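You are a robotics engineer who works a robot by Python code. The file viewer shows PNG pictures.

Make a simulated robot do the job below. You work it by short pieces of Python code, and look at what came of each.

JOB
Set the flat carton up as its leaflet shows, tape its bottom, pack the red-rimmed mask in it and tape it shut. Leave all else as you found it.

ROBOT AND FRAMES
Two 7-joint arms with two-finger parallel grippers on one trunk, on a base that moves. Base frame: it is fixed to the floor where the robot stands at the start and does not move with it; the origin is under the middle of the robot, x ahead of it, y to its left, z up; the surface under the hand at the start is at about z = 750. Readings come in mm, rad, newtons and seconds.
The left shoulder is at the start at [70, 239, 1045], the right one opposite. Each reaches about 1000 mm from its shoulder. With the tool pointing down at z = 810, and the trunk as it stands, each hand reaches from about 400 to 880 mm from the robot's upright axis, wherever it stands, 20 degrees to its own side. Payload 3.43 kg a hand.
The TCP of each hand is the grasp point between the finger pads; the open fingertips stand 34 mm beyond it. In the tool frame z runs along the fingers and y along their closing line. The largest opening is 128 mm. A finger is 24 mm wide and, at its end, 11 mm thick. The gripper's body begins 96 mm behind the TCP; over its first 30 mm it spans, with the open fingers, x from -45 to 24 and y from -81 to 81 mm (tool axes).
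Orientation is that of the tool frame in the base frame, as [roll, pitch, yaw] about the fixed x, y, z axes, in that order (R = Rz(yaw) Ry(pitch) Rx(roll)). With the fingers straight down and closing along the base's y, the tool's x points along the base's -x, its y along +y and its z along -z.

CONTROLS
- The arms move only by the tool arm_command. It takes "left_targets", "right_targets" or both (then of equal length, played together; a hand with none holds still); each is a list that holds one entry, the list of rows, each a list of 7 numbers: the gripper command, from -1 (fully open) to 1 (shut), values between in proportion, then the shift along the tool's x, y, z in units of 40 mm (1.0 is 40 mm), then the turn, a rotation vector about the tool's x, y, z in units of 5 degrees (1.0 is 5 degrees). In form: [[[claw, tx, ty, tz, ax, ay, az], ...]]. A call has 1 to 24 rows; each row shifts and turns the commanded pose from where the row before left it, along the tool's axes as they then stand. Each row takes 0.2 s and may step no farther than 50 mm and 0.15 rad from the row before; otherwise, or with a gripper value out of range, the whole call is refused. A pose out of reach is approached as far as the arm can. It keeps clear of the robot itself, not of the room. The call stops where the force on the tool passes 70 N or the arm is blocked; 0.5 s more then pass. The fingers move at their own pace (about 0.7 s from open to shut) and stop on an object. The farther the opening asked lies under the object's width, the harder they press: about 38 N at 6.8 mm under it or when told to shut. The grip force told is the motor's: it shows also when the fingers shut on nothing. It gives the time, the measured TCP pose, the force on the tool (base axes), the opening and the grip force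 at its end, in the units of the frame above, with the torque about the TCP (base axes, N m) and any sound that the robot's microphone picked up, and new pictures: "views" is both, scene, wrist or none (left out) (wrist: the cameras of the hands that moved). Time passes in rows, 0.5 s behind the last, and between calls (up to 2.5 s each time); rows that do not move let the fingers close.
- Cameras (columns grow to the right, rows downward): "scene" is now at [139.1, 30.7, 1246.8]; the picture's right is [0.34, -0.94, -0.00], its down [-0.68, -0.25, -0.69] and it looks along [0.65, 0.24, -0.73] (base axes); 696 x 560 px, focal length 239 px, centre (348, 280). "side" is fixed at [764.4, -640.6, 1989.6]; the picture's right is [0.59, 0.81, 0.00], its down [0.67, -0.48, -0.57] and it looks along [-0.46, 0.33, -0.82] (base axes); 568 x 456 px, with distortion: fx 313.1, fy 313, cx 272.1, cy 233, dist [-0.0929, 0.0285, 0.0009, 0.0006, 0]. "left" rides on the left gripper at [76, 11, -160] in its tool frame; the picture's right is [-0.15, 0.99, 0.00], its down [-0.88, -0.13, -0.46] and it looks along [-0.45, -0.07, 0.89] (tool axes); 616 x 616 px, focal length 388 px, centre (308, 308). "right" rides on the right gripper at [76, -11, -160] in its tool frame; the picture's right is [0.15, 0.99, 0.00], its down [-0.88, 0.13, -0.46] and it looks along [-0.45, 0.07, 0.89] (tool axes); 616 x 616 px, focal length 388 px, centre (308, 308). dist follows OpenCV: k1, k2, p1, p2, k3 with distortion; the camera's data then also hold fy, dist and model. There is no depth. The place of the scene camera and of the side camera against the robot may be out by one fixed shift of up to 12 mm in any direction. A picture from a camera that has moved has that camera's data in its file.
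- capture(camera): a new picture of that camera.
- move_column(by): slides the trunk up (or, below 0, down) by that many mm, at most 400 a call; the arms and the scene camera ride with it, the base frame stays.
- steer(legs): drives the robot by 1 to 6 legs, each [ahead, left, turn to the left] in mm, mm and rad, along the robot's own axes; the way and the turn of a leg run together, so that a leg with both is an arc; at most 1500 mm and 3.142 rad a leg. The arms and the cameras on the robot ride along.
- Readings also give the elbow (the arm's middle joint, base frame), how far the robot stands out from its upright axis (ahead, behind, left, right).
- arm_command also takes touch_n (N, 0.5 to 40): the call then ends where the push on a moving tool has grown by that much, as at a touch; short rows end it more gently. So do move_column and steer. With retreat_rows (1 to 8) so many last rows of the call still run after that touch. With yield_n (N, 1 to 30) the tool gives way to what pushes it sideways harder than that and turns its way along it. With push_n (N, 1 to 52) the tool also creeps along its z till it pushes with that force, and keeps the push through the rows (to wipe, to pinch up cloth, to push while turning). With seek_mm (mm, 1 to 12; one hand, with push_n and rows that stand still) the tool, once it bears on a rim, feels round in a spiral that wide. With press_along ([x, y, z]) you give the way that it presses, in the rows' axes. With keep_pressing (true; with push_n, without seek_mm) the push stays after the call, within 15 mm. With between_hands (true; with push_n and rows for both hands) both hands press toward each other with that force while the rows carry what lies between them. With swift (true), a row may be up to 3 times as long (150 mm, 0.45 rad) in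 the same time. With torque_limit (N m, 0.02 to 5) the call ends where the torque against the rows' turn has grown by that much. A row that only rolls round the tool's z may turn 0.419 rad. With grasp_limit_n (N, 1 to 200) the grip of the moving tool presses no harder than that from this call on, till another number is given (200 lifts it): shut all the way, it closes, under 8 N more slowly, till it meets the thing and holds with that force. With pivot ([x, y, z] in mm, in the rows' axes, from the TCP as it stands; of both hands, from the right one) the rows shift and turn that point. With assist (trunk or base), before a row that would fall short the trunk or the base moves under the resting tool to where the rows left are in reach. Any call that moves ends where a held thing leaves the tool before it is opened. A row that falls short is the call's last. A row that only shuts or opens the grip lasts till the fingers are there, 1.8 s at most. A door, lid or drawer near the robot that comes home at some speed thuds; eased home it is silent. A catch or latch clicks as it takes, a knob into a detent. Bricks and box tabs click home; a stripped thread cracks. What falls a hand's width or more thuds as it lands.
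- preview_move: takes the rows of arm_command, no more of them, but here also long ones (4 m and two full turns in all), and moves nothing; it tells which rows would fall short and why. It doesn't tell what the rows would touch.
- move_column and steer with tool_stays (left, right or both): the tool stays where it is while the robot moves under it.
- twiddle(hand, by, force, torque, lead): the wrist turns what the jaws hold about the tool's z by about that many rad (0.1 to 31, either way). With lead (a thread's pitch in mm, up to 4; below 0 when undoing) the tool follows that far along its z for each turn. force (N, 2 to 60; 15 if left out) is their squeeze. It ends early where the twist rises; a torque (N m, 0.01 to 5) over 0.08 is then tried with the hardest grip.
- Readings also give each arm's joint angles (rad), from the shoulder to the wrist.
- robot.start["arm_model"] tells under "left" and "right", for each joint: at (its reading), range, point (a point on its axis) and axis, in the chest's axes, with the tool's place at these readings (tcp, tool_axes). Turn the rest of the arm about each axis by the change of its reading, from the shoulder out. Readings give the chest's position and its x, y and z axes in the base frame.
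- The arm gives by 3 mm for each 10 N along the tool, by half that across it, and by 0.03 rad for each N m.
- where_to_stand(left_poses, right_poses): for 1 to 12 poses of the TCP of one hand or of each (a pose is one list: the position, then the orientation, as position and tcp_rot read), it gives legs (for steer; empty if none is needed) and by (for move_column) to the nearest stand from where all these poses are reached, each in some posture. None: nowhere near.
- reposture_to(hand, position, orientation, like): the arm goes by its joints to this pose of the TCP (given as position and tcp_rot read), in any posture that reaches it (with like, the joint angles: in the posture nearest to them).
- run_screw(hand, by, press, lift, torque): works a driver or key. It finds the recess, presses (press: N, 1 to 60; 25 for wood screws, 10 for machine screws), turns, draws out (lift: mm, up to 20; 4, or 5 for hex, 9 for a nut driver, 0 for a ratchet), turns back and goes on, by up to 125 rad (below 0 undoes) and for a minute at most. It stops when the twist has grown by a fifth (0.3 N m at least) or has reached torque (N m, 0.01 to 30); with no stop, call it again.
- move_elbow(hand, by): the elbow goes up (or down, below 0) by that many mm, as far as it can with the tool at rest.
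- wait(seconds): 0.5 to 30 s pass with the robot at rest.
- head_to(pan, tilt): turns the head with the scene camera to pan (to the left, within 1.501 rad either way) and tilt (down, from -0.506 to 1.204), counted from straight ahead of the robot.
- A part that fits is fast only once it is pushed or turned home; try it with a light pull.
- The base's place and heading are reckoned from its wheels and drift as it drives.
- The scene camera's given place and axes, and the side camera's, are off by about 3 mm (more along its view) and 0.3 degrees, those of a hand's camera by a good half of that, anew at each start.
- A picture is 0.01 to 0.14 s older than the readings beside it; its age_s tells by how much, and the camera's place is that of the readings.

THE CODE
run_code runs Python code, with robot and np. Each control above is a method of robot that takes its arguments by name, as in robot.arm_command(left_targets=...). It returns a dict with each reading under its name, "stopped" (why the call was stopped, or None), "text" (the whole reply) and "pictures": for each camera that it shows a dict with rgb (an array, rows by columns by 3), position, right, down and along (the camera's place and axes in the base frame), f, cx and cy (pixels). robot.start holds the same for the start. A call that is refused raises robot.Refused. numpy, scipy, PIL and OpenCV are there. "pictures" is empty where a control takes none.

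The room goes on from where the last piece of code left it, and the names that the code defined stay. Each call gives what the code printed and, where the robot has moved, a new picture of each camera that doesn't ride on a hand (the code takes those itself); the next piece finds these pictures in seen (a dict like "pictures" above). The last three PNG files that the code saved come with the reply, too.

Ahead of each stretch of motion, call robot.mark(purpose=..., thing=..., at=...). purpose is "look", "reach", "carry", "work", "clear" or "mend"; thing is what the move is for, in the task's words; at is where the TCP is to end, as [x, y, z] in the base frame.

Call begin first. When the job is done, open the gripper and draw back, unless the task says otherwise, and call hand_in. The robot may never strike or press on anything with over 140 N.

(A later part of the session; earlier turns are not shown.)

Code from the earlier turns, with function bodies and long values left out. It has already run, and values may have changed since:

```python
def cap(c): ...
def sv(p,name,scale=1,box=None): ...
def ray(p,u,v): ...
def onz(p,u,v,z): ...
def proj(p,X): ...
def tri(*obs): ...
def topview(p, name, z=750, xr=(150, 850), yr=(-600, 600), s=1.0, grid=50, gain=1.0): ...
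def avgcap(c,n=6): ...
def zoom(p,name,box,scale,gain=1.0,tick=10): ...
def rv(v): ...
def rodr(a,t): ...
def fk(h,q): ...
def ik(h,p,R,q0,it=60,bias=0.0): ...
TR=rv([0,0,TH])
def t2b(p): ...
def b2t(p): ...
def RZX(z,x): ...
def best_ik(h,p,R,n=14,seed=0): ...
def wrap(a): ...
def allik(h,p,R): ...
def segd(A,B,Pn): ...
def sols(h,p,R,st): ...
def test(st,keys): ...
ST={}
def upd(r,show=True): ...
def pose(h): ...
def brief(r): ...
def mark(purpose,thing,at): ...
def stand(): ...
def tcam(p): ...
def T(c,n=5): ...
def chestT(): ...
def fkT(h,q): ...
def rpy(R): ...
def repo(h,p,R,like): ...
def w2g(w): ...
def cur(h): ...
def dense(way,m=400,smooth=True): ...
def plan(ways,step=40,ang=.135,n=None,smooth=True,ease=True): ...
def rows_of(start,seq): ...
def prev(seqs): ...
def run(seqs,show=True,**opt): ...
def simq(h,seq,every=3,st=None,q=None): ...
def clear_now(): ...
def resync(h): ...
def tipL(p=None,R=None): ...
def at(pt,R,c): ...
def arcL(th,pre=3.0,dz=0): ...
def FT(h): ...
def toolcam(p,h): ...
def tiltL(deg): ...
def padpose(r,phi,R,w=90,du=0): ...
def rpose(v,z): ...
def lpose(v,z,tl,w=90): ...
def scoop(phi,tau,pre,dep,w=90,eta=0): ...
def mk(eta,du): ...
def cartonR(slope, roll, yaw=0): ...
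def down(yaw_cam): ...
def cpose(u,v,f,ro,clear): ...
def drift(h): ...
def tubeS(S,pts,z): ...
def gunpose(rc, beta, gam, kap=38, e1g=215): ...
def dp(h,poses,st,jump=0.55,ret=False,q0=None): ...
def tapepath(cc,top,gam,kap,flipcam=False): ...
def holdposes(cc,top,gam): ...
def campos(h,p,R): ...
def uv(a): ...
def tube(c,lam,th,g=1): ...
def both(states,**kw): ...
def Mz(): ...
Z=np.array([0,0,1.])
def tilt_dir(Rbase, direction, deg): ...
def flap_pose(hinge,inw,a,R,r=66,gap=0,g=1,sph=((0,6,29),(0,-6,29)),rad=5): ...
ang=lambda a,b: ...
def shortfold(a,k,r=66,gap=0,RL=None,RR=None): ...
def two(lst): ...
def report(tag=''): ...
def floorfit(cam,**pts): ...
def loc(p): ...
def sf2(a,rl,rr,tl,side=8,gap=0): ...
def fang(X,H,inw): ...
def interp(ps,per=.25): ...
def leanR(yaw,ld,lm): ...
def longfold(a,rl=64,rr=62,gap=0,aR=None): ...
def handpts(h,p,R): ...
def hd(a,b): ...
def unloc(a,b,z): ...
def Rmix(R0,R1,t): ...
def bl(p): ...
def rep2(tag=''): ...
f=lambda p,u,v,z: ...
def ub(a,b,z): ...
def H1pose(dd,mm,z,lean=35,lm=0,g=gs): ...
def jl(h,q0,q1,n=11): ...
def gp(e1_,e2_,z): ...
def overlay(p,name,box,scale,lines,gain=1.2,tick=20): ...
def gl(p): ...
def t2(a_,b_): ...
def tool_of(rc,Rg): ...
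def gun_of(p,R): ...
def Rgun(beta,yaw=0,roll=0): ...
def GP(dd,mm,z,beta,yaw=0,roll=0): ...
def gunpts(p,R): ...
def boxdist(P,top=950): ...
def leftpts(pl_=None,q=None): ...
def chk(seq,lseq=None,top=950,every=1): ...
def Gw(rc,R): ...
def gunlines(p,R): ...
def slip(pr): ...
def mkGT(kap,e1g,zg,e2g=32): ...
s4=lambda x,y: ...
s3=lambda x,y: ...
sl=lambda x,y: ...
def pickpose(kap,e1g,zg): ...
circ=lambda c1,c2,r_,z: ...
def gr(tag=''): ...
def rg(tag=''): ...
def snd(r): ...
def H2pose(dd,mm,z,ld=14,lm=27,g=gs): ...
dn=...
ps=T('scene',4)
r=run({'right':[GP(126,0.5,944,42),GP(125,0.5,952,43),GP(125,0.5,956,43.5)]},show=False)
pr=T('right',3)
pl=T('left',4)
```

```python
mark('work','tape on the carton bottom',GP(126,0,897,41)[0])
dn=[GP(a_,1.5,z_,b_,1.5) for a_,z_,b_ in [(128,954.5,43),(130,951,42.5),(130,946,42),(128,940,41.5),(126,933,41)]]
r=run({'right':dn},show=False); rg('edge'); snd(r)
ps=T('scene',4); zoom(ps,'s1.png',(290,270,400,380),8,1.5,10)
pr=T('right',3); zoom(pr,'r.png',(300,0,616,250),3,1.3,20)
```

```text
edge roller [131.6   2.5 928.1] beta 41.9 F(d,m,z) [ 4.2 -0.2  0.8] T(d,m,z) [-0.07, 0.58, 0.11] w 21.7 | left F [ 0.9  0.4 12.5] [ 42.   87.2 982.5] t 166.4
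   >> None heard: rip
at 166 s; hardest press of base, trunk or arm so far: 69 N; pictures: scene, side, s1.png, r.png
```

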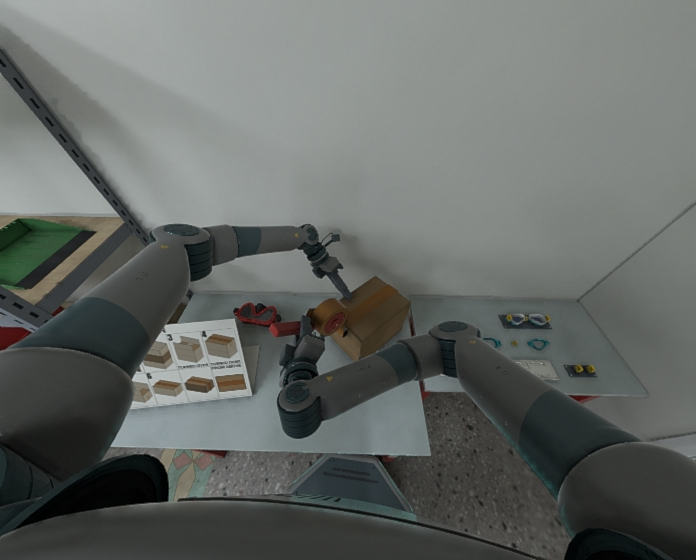

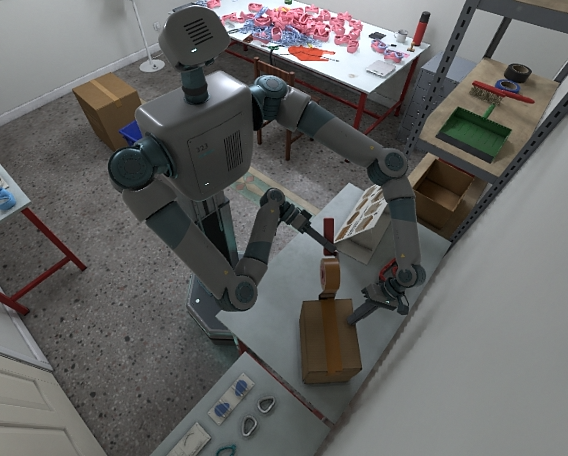

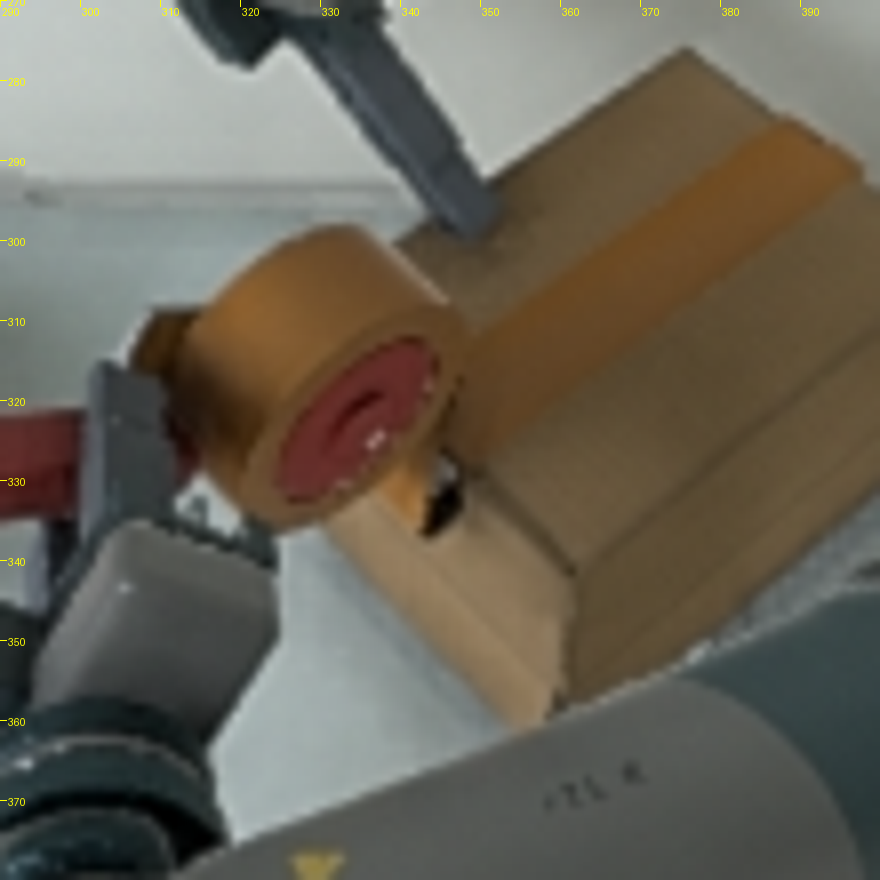

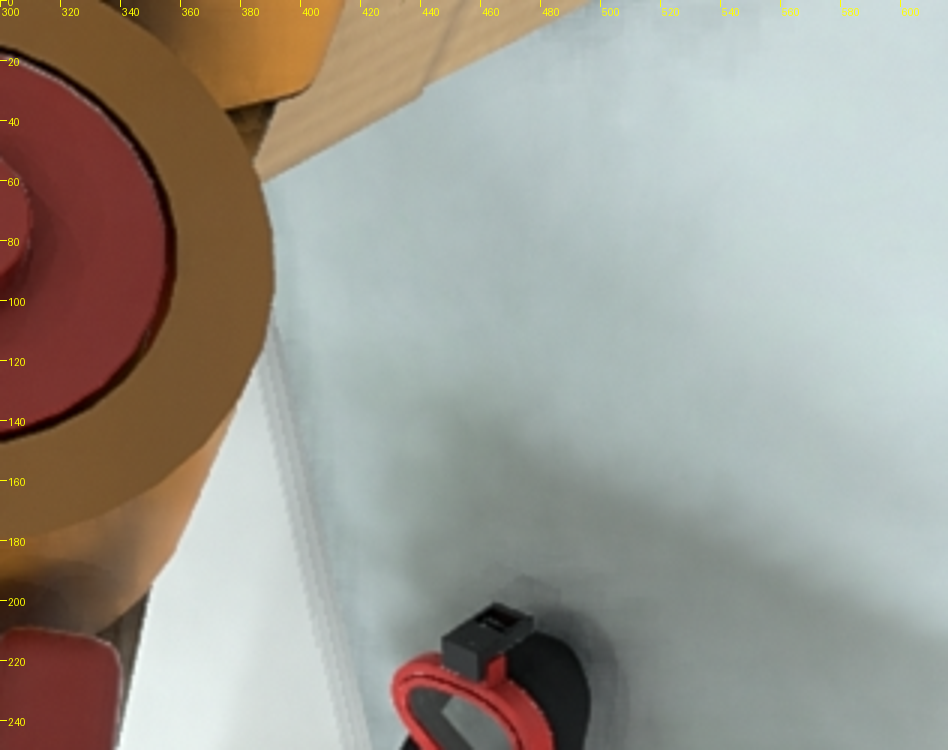

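```python
dn=[GP(124.5,1,z_,41,1.5) for z_ in (927,917,906,895,885,878)]
prev({'right':dn+[GP(126,1,877,52,1.5),GP(130,1,877,64,1.5)]})
r=run({'right':dn},show=False); rg('wall'); snd(r)
ps=T('scene',4); zoom(ps,'s1.png',(290,270,400,380),8,1.5,10)
pl=T('left',3); zoom(pl,'l.png',(300,280,560,420),4,1.5,20)
```

```text
rows 8 | every row is in reach
wall roller [130.6   1.4 870.7] beta 42.2 F(d,m,z) [ 4.7 -0.9  1.2] T(d,m,z) [0.01, 0.61, 0.1] w 21.7 | left F [ 0.1  0.4 12.2] [ 41.9  87.2 982.5] t 168.2
   >> None heard: rip
at 168 s; hardest press of base, trunk or arm so far: 69 N; pictures: scene, side, s1.png, l.png
```

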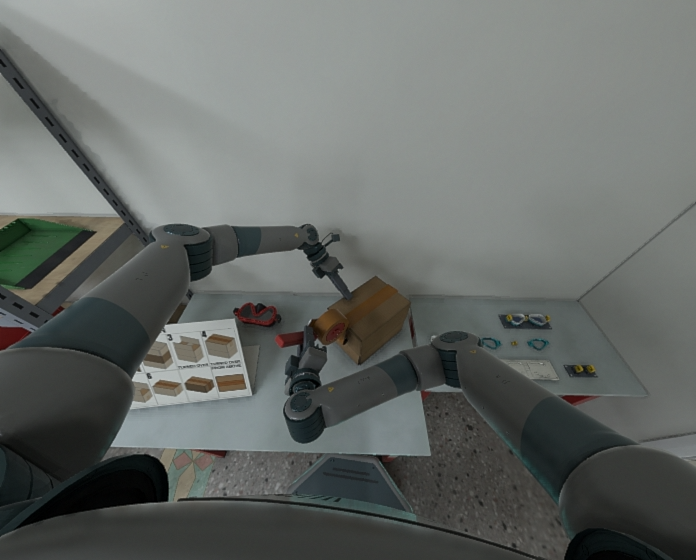

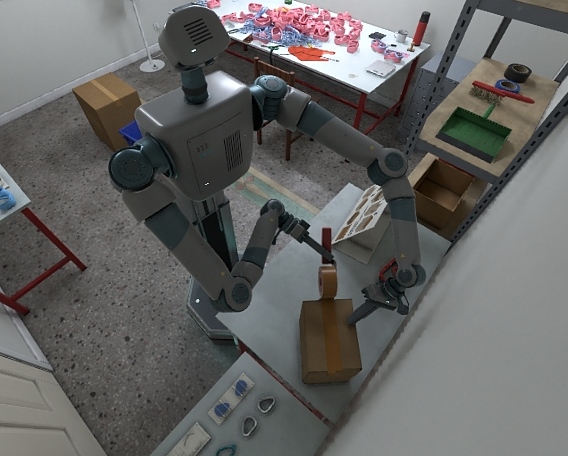

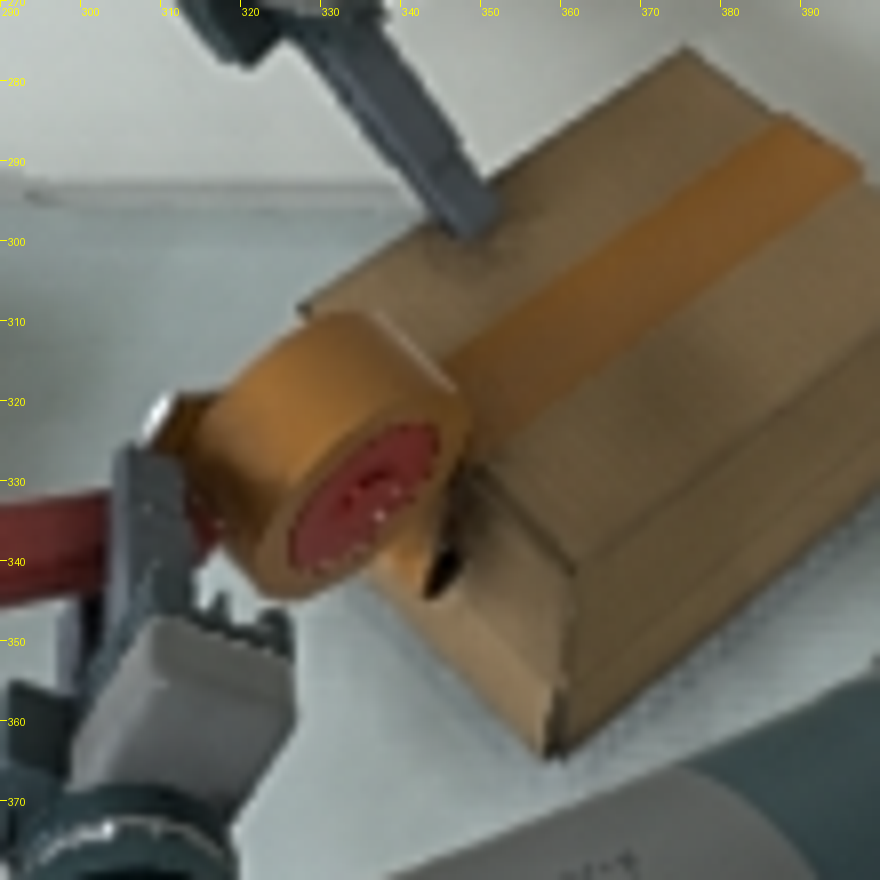

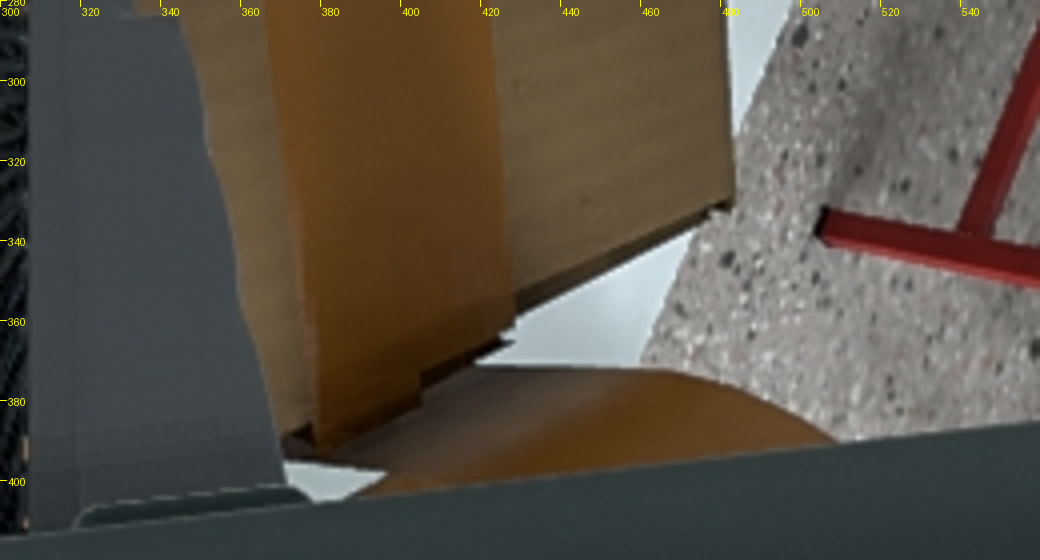

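```python
dn=[GP(124.5,1,z_,b_,1.5) for z_,b_ in ((878,44),(879,48),(880,51),(881,53))]
r=run({'right':dn},show=False); rg('tilt'); snd(r)
ps=T('scene',4); zoom(ps,'s1.png',(290,270,400,380),8,1.5,10)
pl=T('left',3); zoom(pl,'l.png',(300,280,560,420),4,1.5,20)
```

```text
tilt roller [137.9   1.  877.9] beta 54.7 F(d,m,z) [10.  -1.3  1.5] T(d,m,z) [0.13, 1.02, 0.2] w 21.7 | left F [-8.7  1.6 11.5] [ 38.6  87.1 983.4] t 169.5
at 169 s; hardest press of base, trunk or arm so far: 69 N; pictures: scene, side, s1.png, l.png
```

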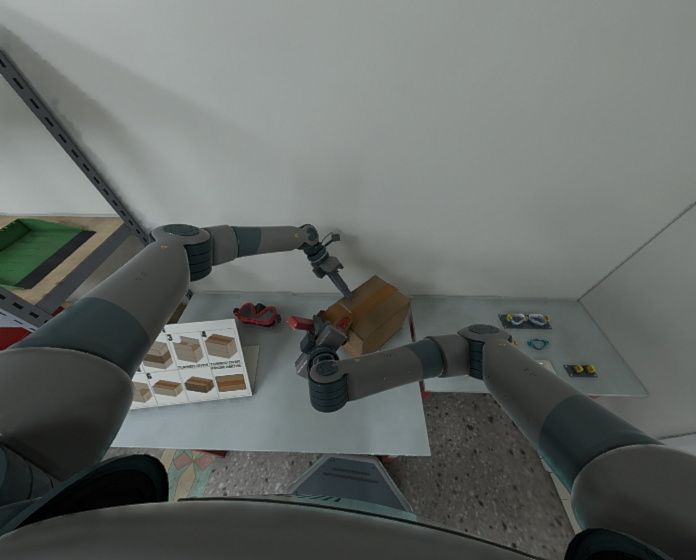

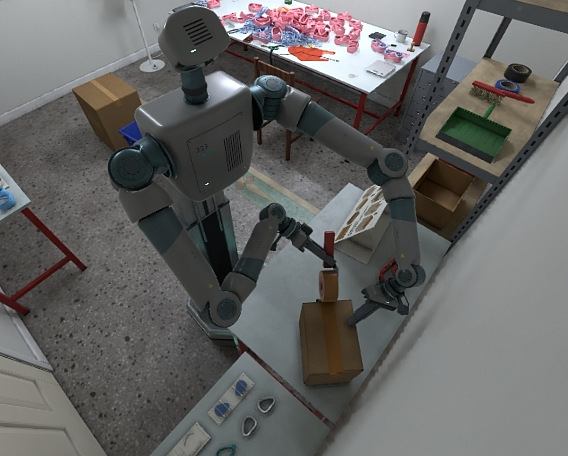

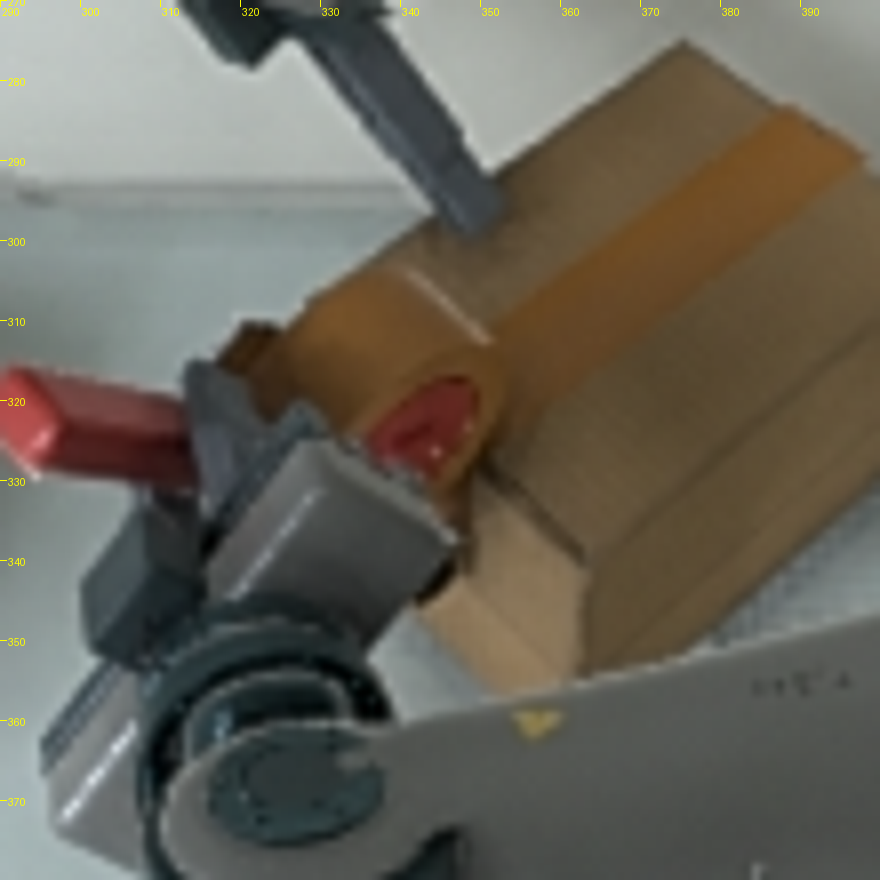

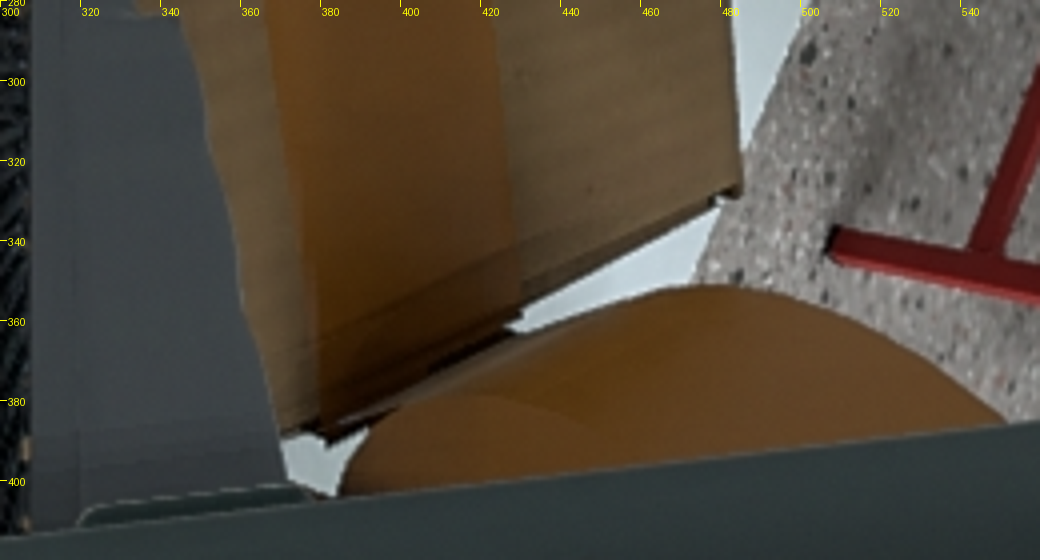

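```python
mark('mend','cut the tape on the carton bottom',GP(125,1,912,60)[0])
dn=[GP(d_,1,z_,b_,1.5) for d_,z_,b_ in ((127,882,50),(126,886,46),(125,894,44),(125,903,44),(125,911,46),(125,914,50),(126,914,54))]
r=run({'right':dn},show=False); rg('tilt'); snd(r)
ps=T('scene',4); zoom(ps,'s1.png',(290,270,400,380),8,1.5,10)
pl=T('left',3); zoom(pl,'l.png',(300,280,560,420),4,1.5,20)
```

```text
tilt roller [129.4  -1.5 911. ] beta 54.7 F(d,m,z) [ 2.6 -0.4 -1.2] T(d,m,z) [0.07, 0.49, 0.06] w 21.7 | left F [-5.9  1.  13. ] [ 38.7  86.9 983.3] t 171.3
   >> None heard: snap
at 171 s; hardest press of base, trunk or arm so far: 69 N; pictures: scene, side, s1.png, l.png
```

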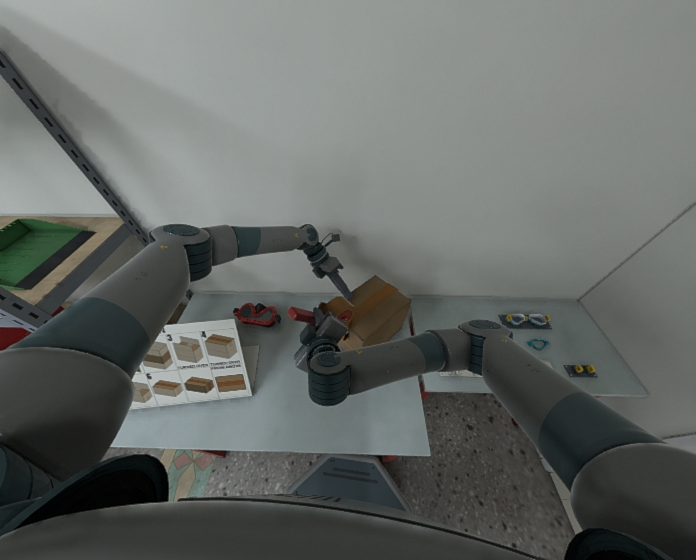

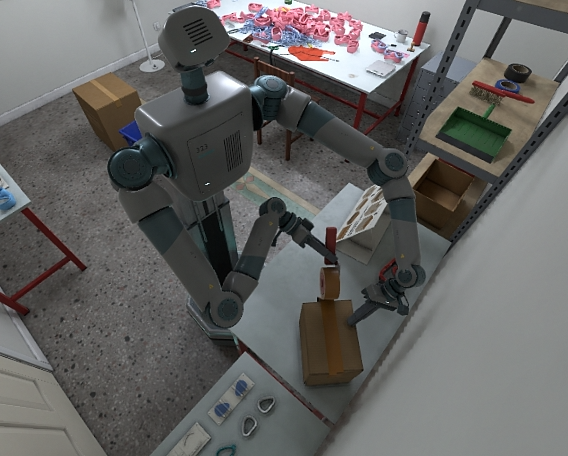

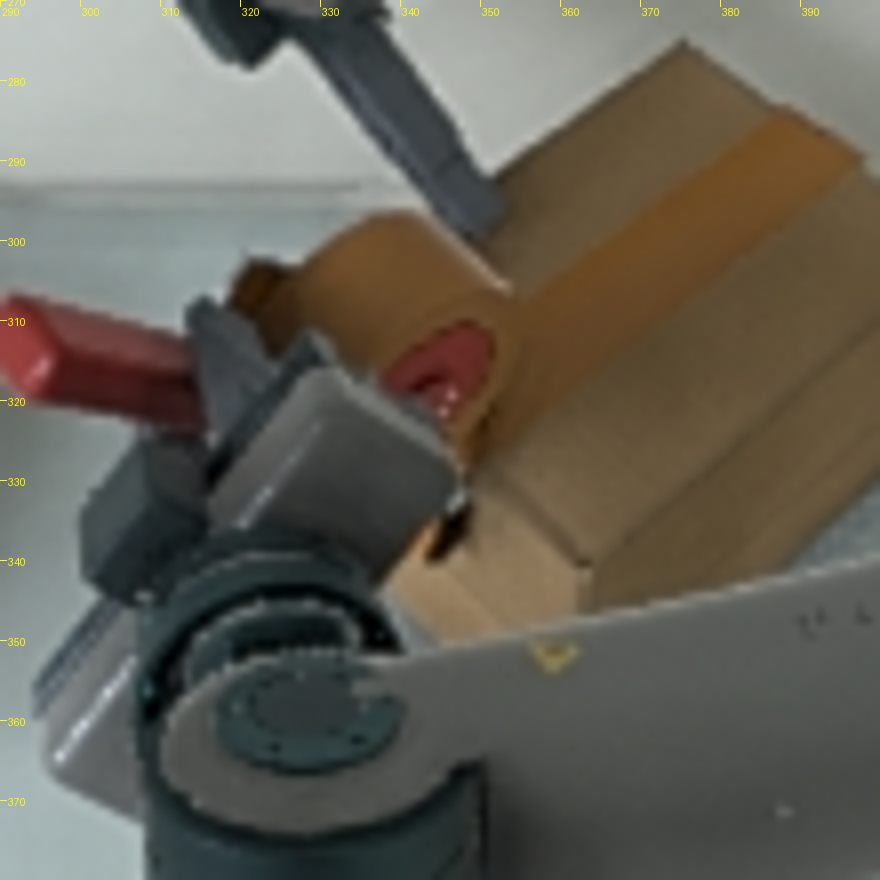

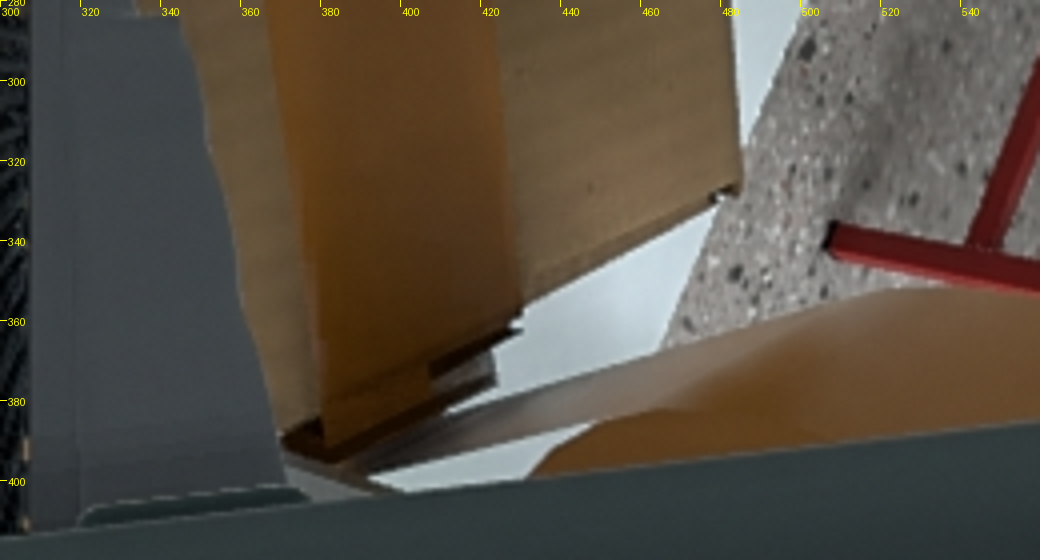

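```python
def tablepose(roller,ang,dz=0):
    return (*tool_of(np.array([*roller,778+dz]),np.c_[uv(ang),uv(ang-90),-Z]),1.0)
PARK=((155,425),-78)
pP=tablepose(*PARK); print(pP[0], simq('right',[pP],1,q=[0.6,0.56,-1.3,1.34,1.6,-0.91,1.66]))
a0=GP(165,0,912,60,1.5)
Rm=lambda t:Rmix(GP(0,0,0,80)[1],pP[1],t)
ways=[GP(145,0,913,56,1.5),GP(185,-10,912,68),Gw(ub(225,-40,900),Rm(.1)),Gw((190,365,865),Rm(.45)),Gw((160,415,830),Rm(.85)),tablepose(*PARK,25)]
sP=plan({'right':ways},step=30,ang=.115); print(len(sP['right']))
chk(sP['right'],every=2); prev(sP); simq('right',sP['right'],3)
```

```text
0 [164. 215. 788.] [0.51, 0.46, -1.31, 1.49, 1.32, -0.86, 1.97] m0.87 E [   1. -176. 1099.] W [196.  68. 969.] cl274 
[164.3 215.4 787.5] [ 0.5  0.5 -1.3  1.5  1.3 -0.9  2. ]
27
0 roller [306. 294. 913.] box gun 8 hand 161 | left 49 arm 138 | umax 353 zmin 901
2 roller [270. 318. 911.] box gun 42 hand 167 | left 66 arm 137 | umax 334 zmin 899
4 roller [242. 322. 903.] box gun 27 hand 151 | left 85 arm 141 | umax 320 zmin 890
6 roller [220. 327. 899.] box gun 13 hand 133 | left 87 arm 146 | umax 309 zmin 884
8 roller [206. 333. 891.] box gun -3 hand 109 | left 92 arm 148 | umax 310 zmin 874
10 roller [198. 342. 880.] box gun -10 hand 79 | left 70 arm 153 | umax 333 zmin 861
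12 roller [193. 356. 869.] box gun -13 hand 48 | left 62 arm 156 | umax 350 zmin 847
14 roller [187. 370. 863.] box gun -4 hand 20 | left 74 arm 160 | umax 359 zmin 839
16 roller [178. 383. 857.] box gun -12 hand -10 | left 71 arm 179 | umax 353 zmin 831
18 roller [169. 394. 850.] box gun -14 hand -3 | left 104 arm 211 | umax 337 zmin 823
20 roller [162. 404. 841.] box gun -8 hand -1 | left 111 arm 244 | umax 329 zmin 813
22 roller [160. 414. 831.] box gun 18 hand 3 | left 131 arm 275 | umax 319 zmin 801
24 roller [158. 422. 817.] box gun 45 hand -0 | left 159 arm 317 | umax 296 zmin 787
26 roller [155. 425. 803.] box gun 67 hand 21 | left 185 arm 357 | umax 271 zmin 775
rows 27 | every row is in reach
   0 [ 241.  351. 1104.] [0.86, 0.09, -1.65, 2.16, -0.14, -1.72, 0.64] m0.28 E [ 136.  -32. 1159.] W [  51.  288. 1229.] cl334 
   3 [ 238.  334. 1115.] [0.89, 0.16, -1.53, 2.24, 0.09, -1.66, 0.87] m0.27 E [ 142.  -63. 1171.] W [  74.  255. 1265.] cl346 
   6 [ 252.  301. 1105.] [0.88, 0.27, -1.42, 2.24, 0.3, -1.56, 1.08] m0.28 E [ 135. -107. 1177.] W [ 113.  216. 1276.] cl352 
   9 [ 271.  279. 1075.] [0.88, 0.3, -1.36, 2.14, 0.47, -1.53, 1.29] m0.37 E [ 132. -120. 1180.] W [ 156.  205. 1268.] cl355 
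   12 [ 286.  261. 1032.] [0.86, 0.33, -1.32, 2.0, 0.63, -1.44, 1.46] m0.51 E [ 123. -132. 1175.] W [ 202.  190. 1241.] cl350 
   15 [284. 245. 989.] [0.82, 0.36, -1.28, 1.89, 0.78, -1.36, 1.63] m0.62 E [ 109. -144. 1166.] W [ 233.  168. 1206.] cl341 
   18 [261. 229. 941.] [0.74, 0.4, -1.26, 1.81, 0.91, -1.27, 1.78] m0.71 E [  82. -160. 1148.] W [ 241.  138. 1158.] cl323 
   21 [228. 218. 890.] [0.64, 0.44, -1.24, 1.72, 1.03, -1.15, 1.9] m0.79 E [  48. -173. 1127.] W [ 235.  108. 1099.] cl302 
   24 [189. 216. 839.] [0.53, 0.46, -1.22, 1.62, 1.17, -1.02, 1.99] m0.87 E [  11. -178. 1105.] W [ 215.   81. 1031.] cl280 
   26 [164. 215. 812.] [0.47, 0.47, -1.21, 1.57, 1.25, -0.95, 2.02] m0.87 E [ -12. -179. 1094.] W [196.  68. 994.] cl269
at 171 s; hardest press of base, trunk or arm so far: 69 N; pictures: scene, side
```

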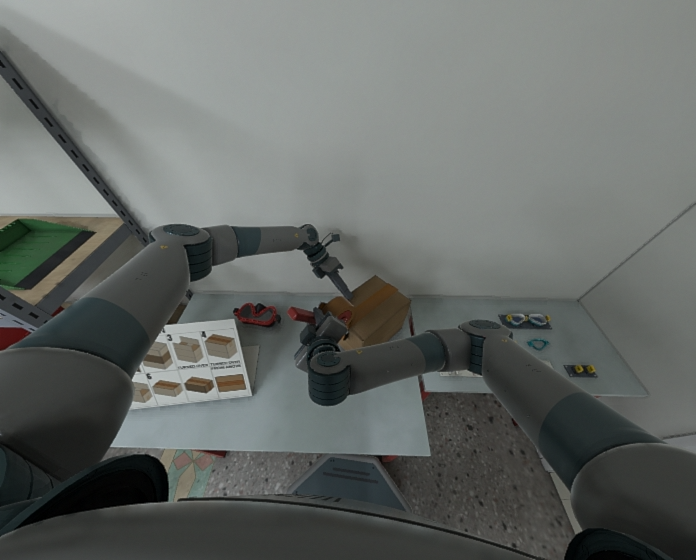

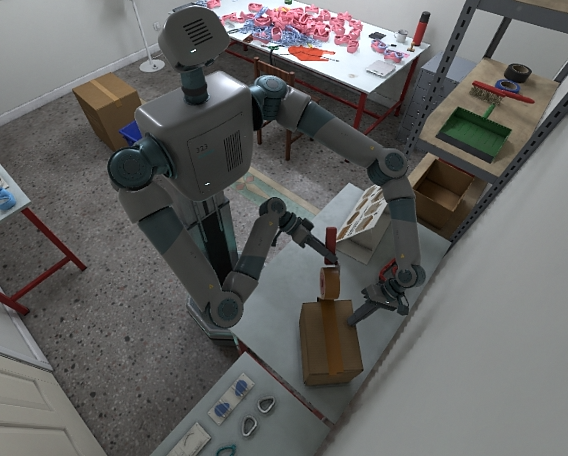

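```python
PARK=((138,425),-82); pP=tablepose(*PARK)
ways=[GP(146,-1,913,56,1.5),GP(190,-12,905,66),(np.array([178,325,1060.]),Rm(.15),1.0),(np.array([150,265,950.]),Rm(.6),1.0),(np.array([135,222,850.]),Rm(.93),1.0),tablepose(*PARK,22)]
sP=plan({'right':ways},step=30,ang=.115); print(len(sP['right']))
chk(sP['right'],every=2); prev(sP); simq('right',sP['right'],4)
```

```text
28
0 roller [305. 294. 913.] box gun 8 hand 161 | left 50 arm 139 | umax 352 zmin 901
2 roller [257. 323. 902.] box gun 42 hand 168 | left 81 arm 143 | umax 320 zmin 890
4 roller [203. 339. 883.] box gun 44 hand 159 | left 127 arm 163 | umax 279 zmin 869
6 roller [153. 353. 862.] box gun 53 hand 145 | left 161 arm 188 | umax 240 zmin 847
8 roller [119. 366. 851.] box gun 67 hand 134 | left 168 arm 205 | umax 217 zmin 834
10 roller [ 93. 377. 845.] box gun 84 hand 118 | left 162 arm 224 | umax 221 zmin 826
12 roller [ 74. 390. 842.] box gun 91 hand 105 | left 162 arm 236 | umax 222 zmin 821
14 roller [ 62. 403. 841.] box gun 90 hand 100 | left 171 arm 244 | umax 225 zmin 818
16 roller [ 58. 415. 842.] box gun 66 hand 102 | left 180 arm 257 | umax 225 zmin 817
18 roller [ 61. 425. 844.] box gun 44 hand 100 | left 177 arm 274 | umax 220 zmin 817
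20 roller [ 70. 431. 845.] box gun 55 hand 76 | left 189 arm 297 | umax 227 zmin 817
22 roller [ 85. 433. 843.] box gun 75 hand 45 | left 195 arm 313 | umax 233 zmin 812
24 roller [106. 432. 834.] box gun 93 hand 52 | left 207 arm 336 | umax 236 zmin 804
26 roller [131. 427. 810.] box gun 95 hand 48 | left 216 arm 373 | umax 233 zmin 781
27 roller [138. 425. 800.] box gun 95 hand 51 | left 220 arm 384 | umax 231 zmin 772
rows 28 | every row is in reach
   0 [ 239.  351. 1104.] [0.86, 0.09, -1.65, 2.16, -0.14, -1.73, 0.64] m0.28 E [ 136.  -31. 1158.] W [  49.  288. 1229.] cl333 
   4 [ 201.  343. 1092.] [0.87, 0.12, -1.62, 2.25, 0.07, -1.73, 1.04] m0.26 E [ 138.  -44. 1163.] W [  42.  268. 1249.] cl338 
   8 [ 173.  318. 1048.] [0.83, 0.21, -1.62, 2.27, 0.21, -1.65, 1.43] m0.24 E [ 121.  -80. 1152.] W [  46.  240. 1231.] cl327 
   12 [ 161.  295. 1008.] [0.8, 0.27, -1.58, 2.22, 0.38, -1.57, 1.76] m0.29 E [ 107. -106. 1147.] W [  70.  223. 1213.] cl322 
   16 [153. 272. 964.] [0.74, 0.37, -1.5, 2.14, 0.55, -1.41, 2.01] m0.37 E [  80. -143. 1138.] W [ 101.  192. 1180.] cl313 
   20 [144. 248. 918.] [0.64, 0.46, -1.41, 2.03, 0.73, -1.22, 2.17] m0.48 E [  40. -178. 1124.] W [ 129.  148. 1131.] cl299 
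   24 [136. 226. 864.] [0.5, 0.52, -1.29, 1.86, 0.95, -1.02, 2.22] m0.65 E [  -9. -199. 1106.] W [ 148.   97. 1062.] cl281 
   27 [133. 215. 810.] [0.41, 0.52, -1.23, 1.67, 1.15, -0.89, 2.15] m0.85 E [ -39. -194. 1089.] W [154.  66. 991.] cl264
at 171 s; hardest press of base, trunk or arm so far: 69 N; pictures: scene, side
```

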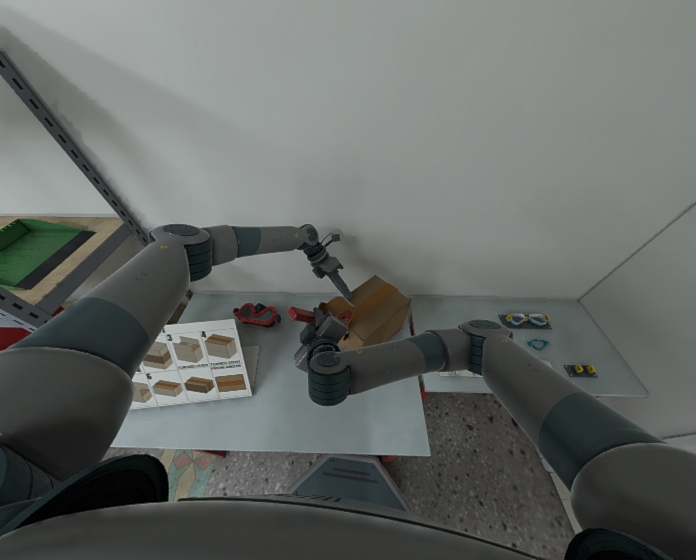

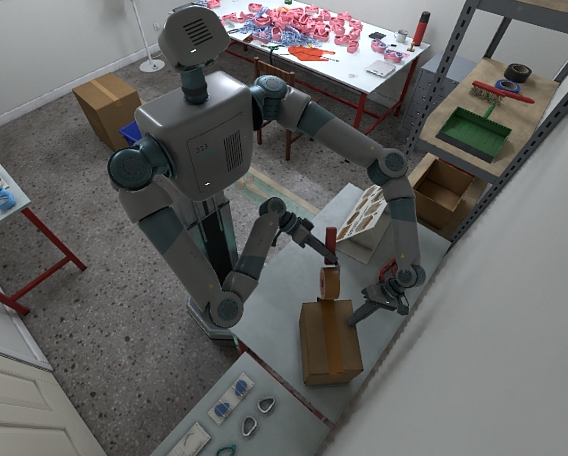

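```python
mark('carry','tape gun',pP[0])
r=run({'right':sP['right'][:5]},show=False); rg('off'); snd(r)
ps=T('scene',6); zoom(ps,'s1.png',(290,270,400,380),8,1.3,10)
pl=T('left',3); zoom(pl,'l.png',(300,280,560,420),4,1.5,20)
pr=T('right',3); zoom(pr,'r.png',(0,0,616,300),1.8,1.2,50)
```

```text
off roller [247.7 -48.3 879.9] beta 79.3 F(d,m,z) [0. 0. 0.] T(d,m,z) [-0.03, 0.02, 0.0] w 21.7 | left F [-4.1  0.3 13. ] [ 38.8  86.7 983.2] t 172.9
at 173 s; hardest press of base, trunk or arm so far: 69 N; pictures: scene, side, s1.png, l.png, r.png
```

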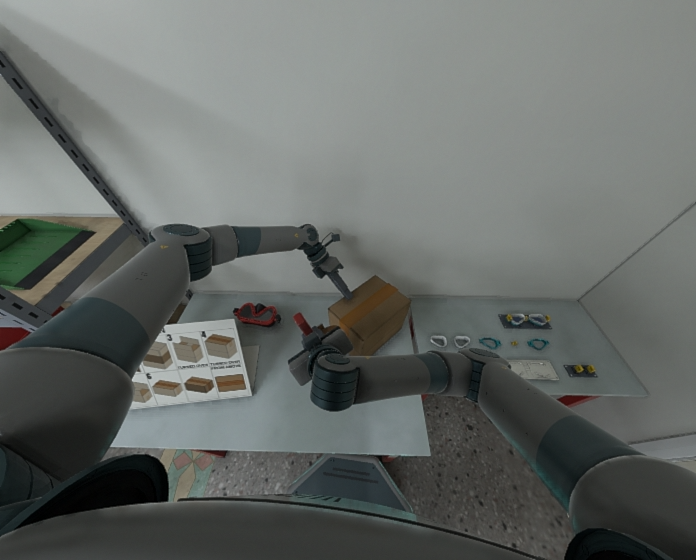

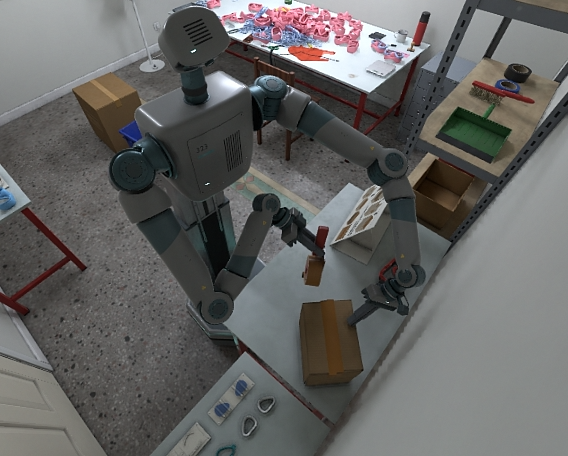

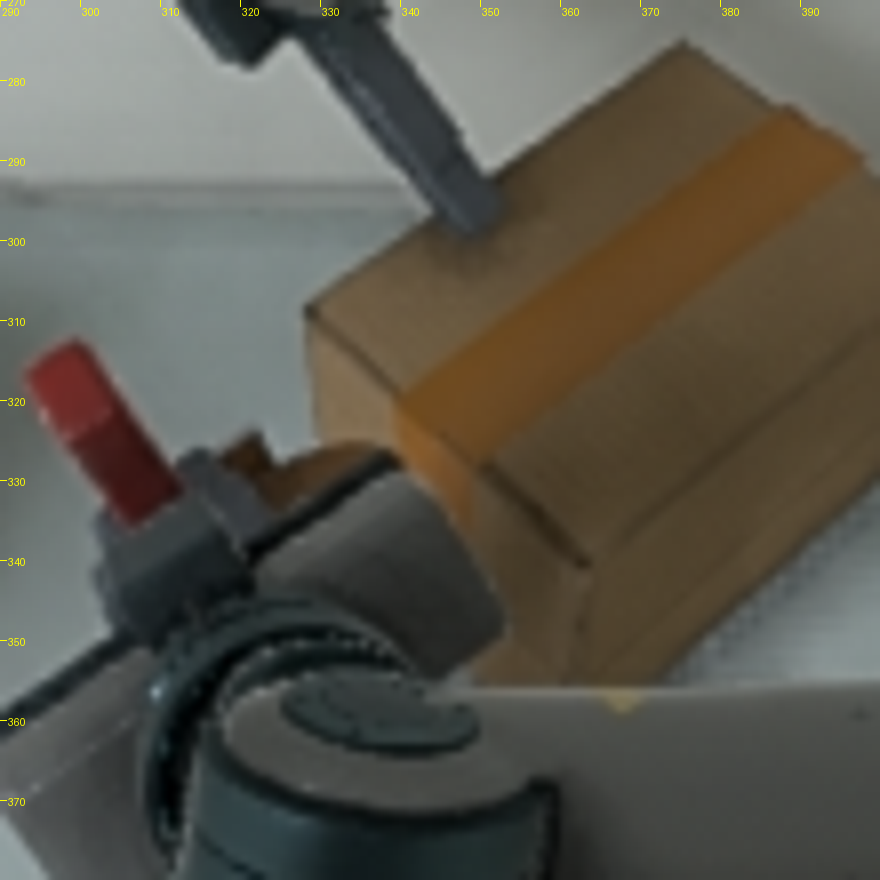

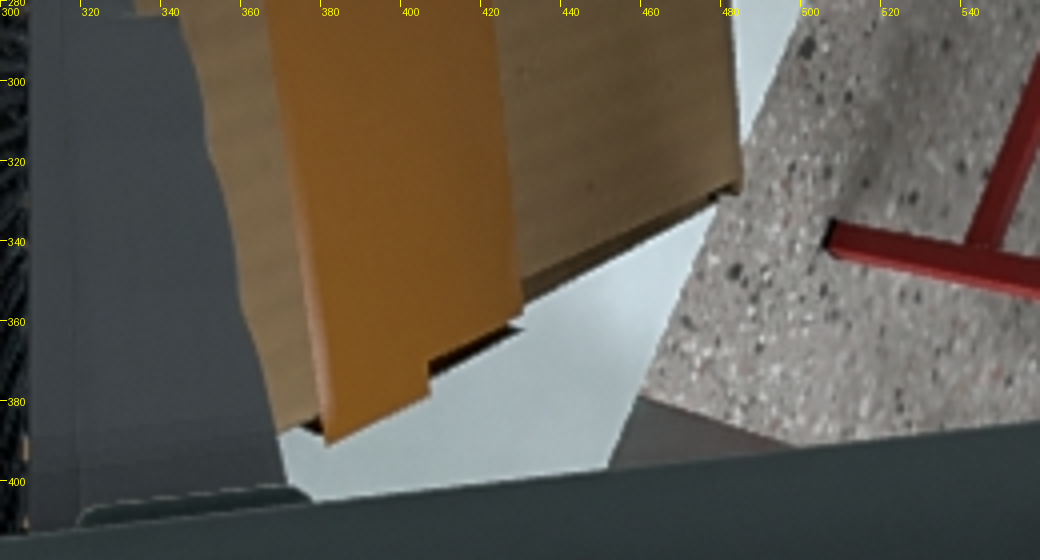

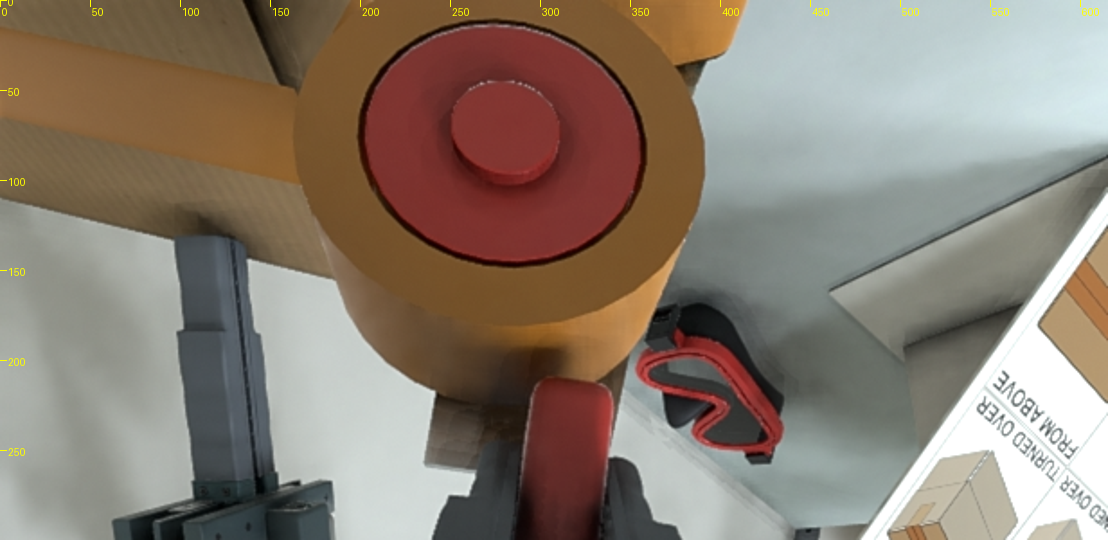

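```python
seq=sP['right'][5:]
r=run({'right':seq},show=False); print(r['stopped']); snd(r)
o,Rg=gun_of(*pose('right')); print(o,np.round(Rg,3).tolist(),FT('right'))
seq=[tablepose(*PARK,dz) for dz in (12,6,2,0.5)]
r=run({'right':seq},show=False); snd(r); o,Rg=gun_of(*pose('right')); print(o,FT('right'),np.array(ST['right_torque'])@TR,ST['right_joint angles'])
ps=T('scene',6); zoom(ps,'s1.png',(270,270,420,440),6,1.3,10)
```

```text
None
[138.7 425.6 796.2] [[0.138, -0.99, -0.002], [-0.99, -0.138, -0.014], [0.013, 0.004, -1.0]] [ 0.  -0.8 -4.3]
[137.3 424.9 777.2] [ 0.3 -0.3 -0.8] [ 0.2 -0.2 -0.1] [-0.002, 0.166, -0.469, 1.614, 0.824, -1.393, 1.733]
at 179 s; hardest press of base, trunk or arm so far: 69 N; pictures: scene, side, s1.png
```

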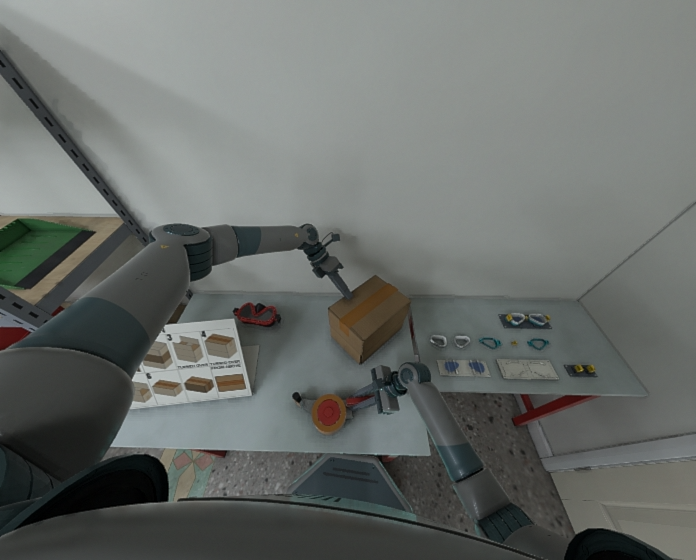

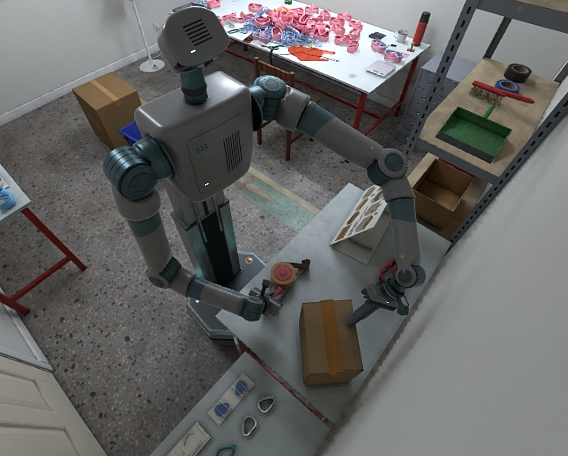

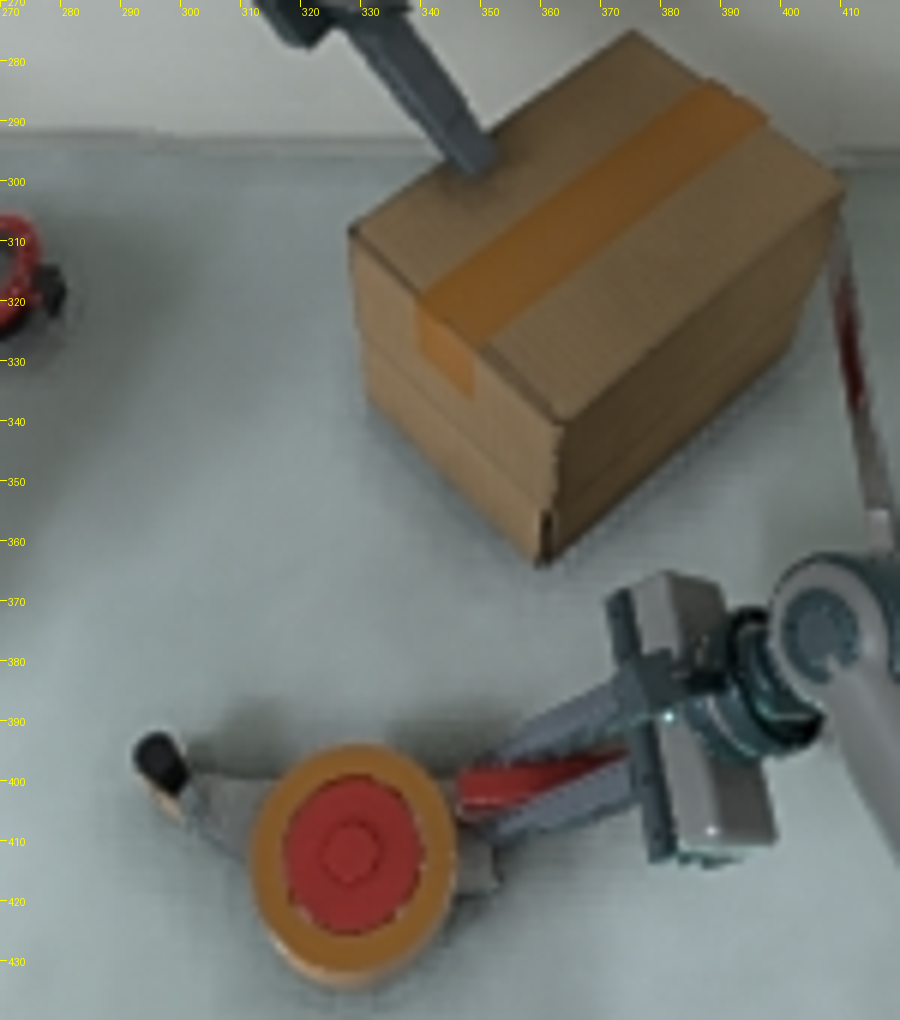

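```python
PARKT=(pose('right')[0].copy(),pose('right')[1].copy()); PARKC=cur('right')
ps=T('scene',8); pd=T('side',8)
def boxlines(c,lam,z0,z1,a=122.5,b=88):
    d_=uv(lam);m_=uv(lam-90);P=lambda i,j,z:np.array([c[0],c[1],0])+d_*a*i+m_*b*j+Z*z
    cs=[(1,1),(1,-1),(-1,-1),(-1,1),(1,1)]
    return [[P(i,j,z1) for i,j in cs],[P(i,j,z0) for i,j in cs]]+[[P(i,j,z0),P(i,j,z1)] for i,j in cs[:4]]
s6=lambda x,y:(270+x/6,270+y/6)
for nm,q_ in [('far+d',(351,231)),('near+d',(563,424)),('near-d',(845,192)),('far-d',(633,31))]:
    print(nm,bl(onz(ps,*s6(*q_),946)+np.array([7,-3,0])))
zoom(pd,'s2.png',(290,290,375,395),9,1.5,10)
pl=T('left',4); zoom(pl,'l.png',(0,0,616,460),1.7,1.4,50)
```

```text
far+d [118.   81.7 946. ]
near+d [106.1 -87.4 946. ]
near-d [-123.4  -84.6  946. ]
far-d [-117.5   89.   946. ]
at 179 s; hardest press of base, trunk or arm so far: 69 N; pictures: s2.png, l.png
```

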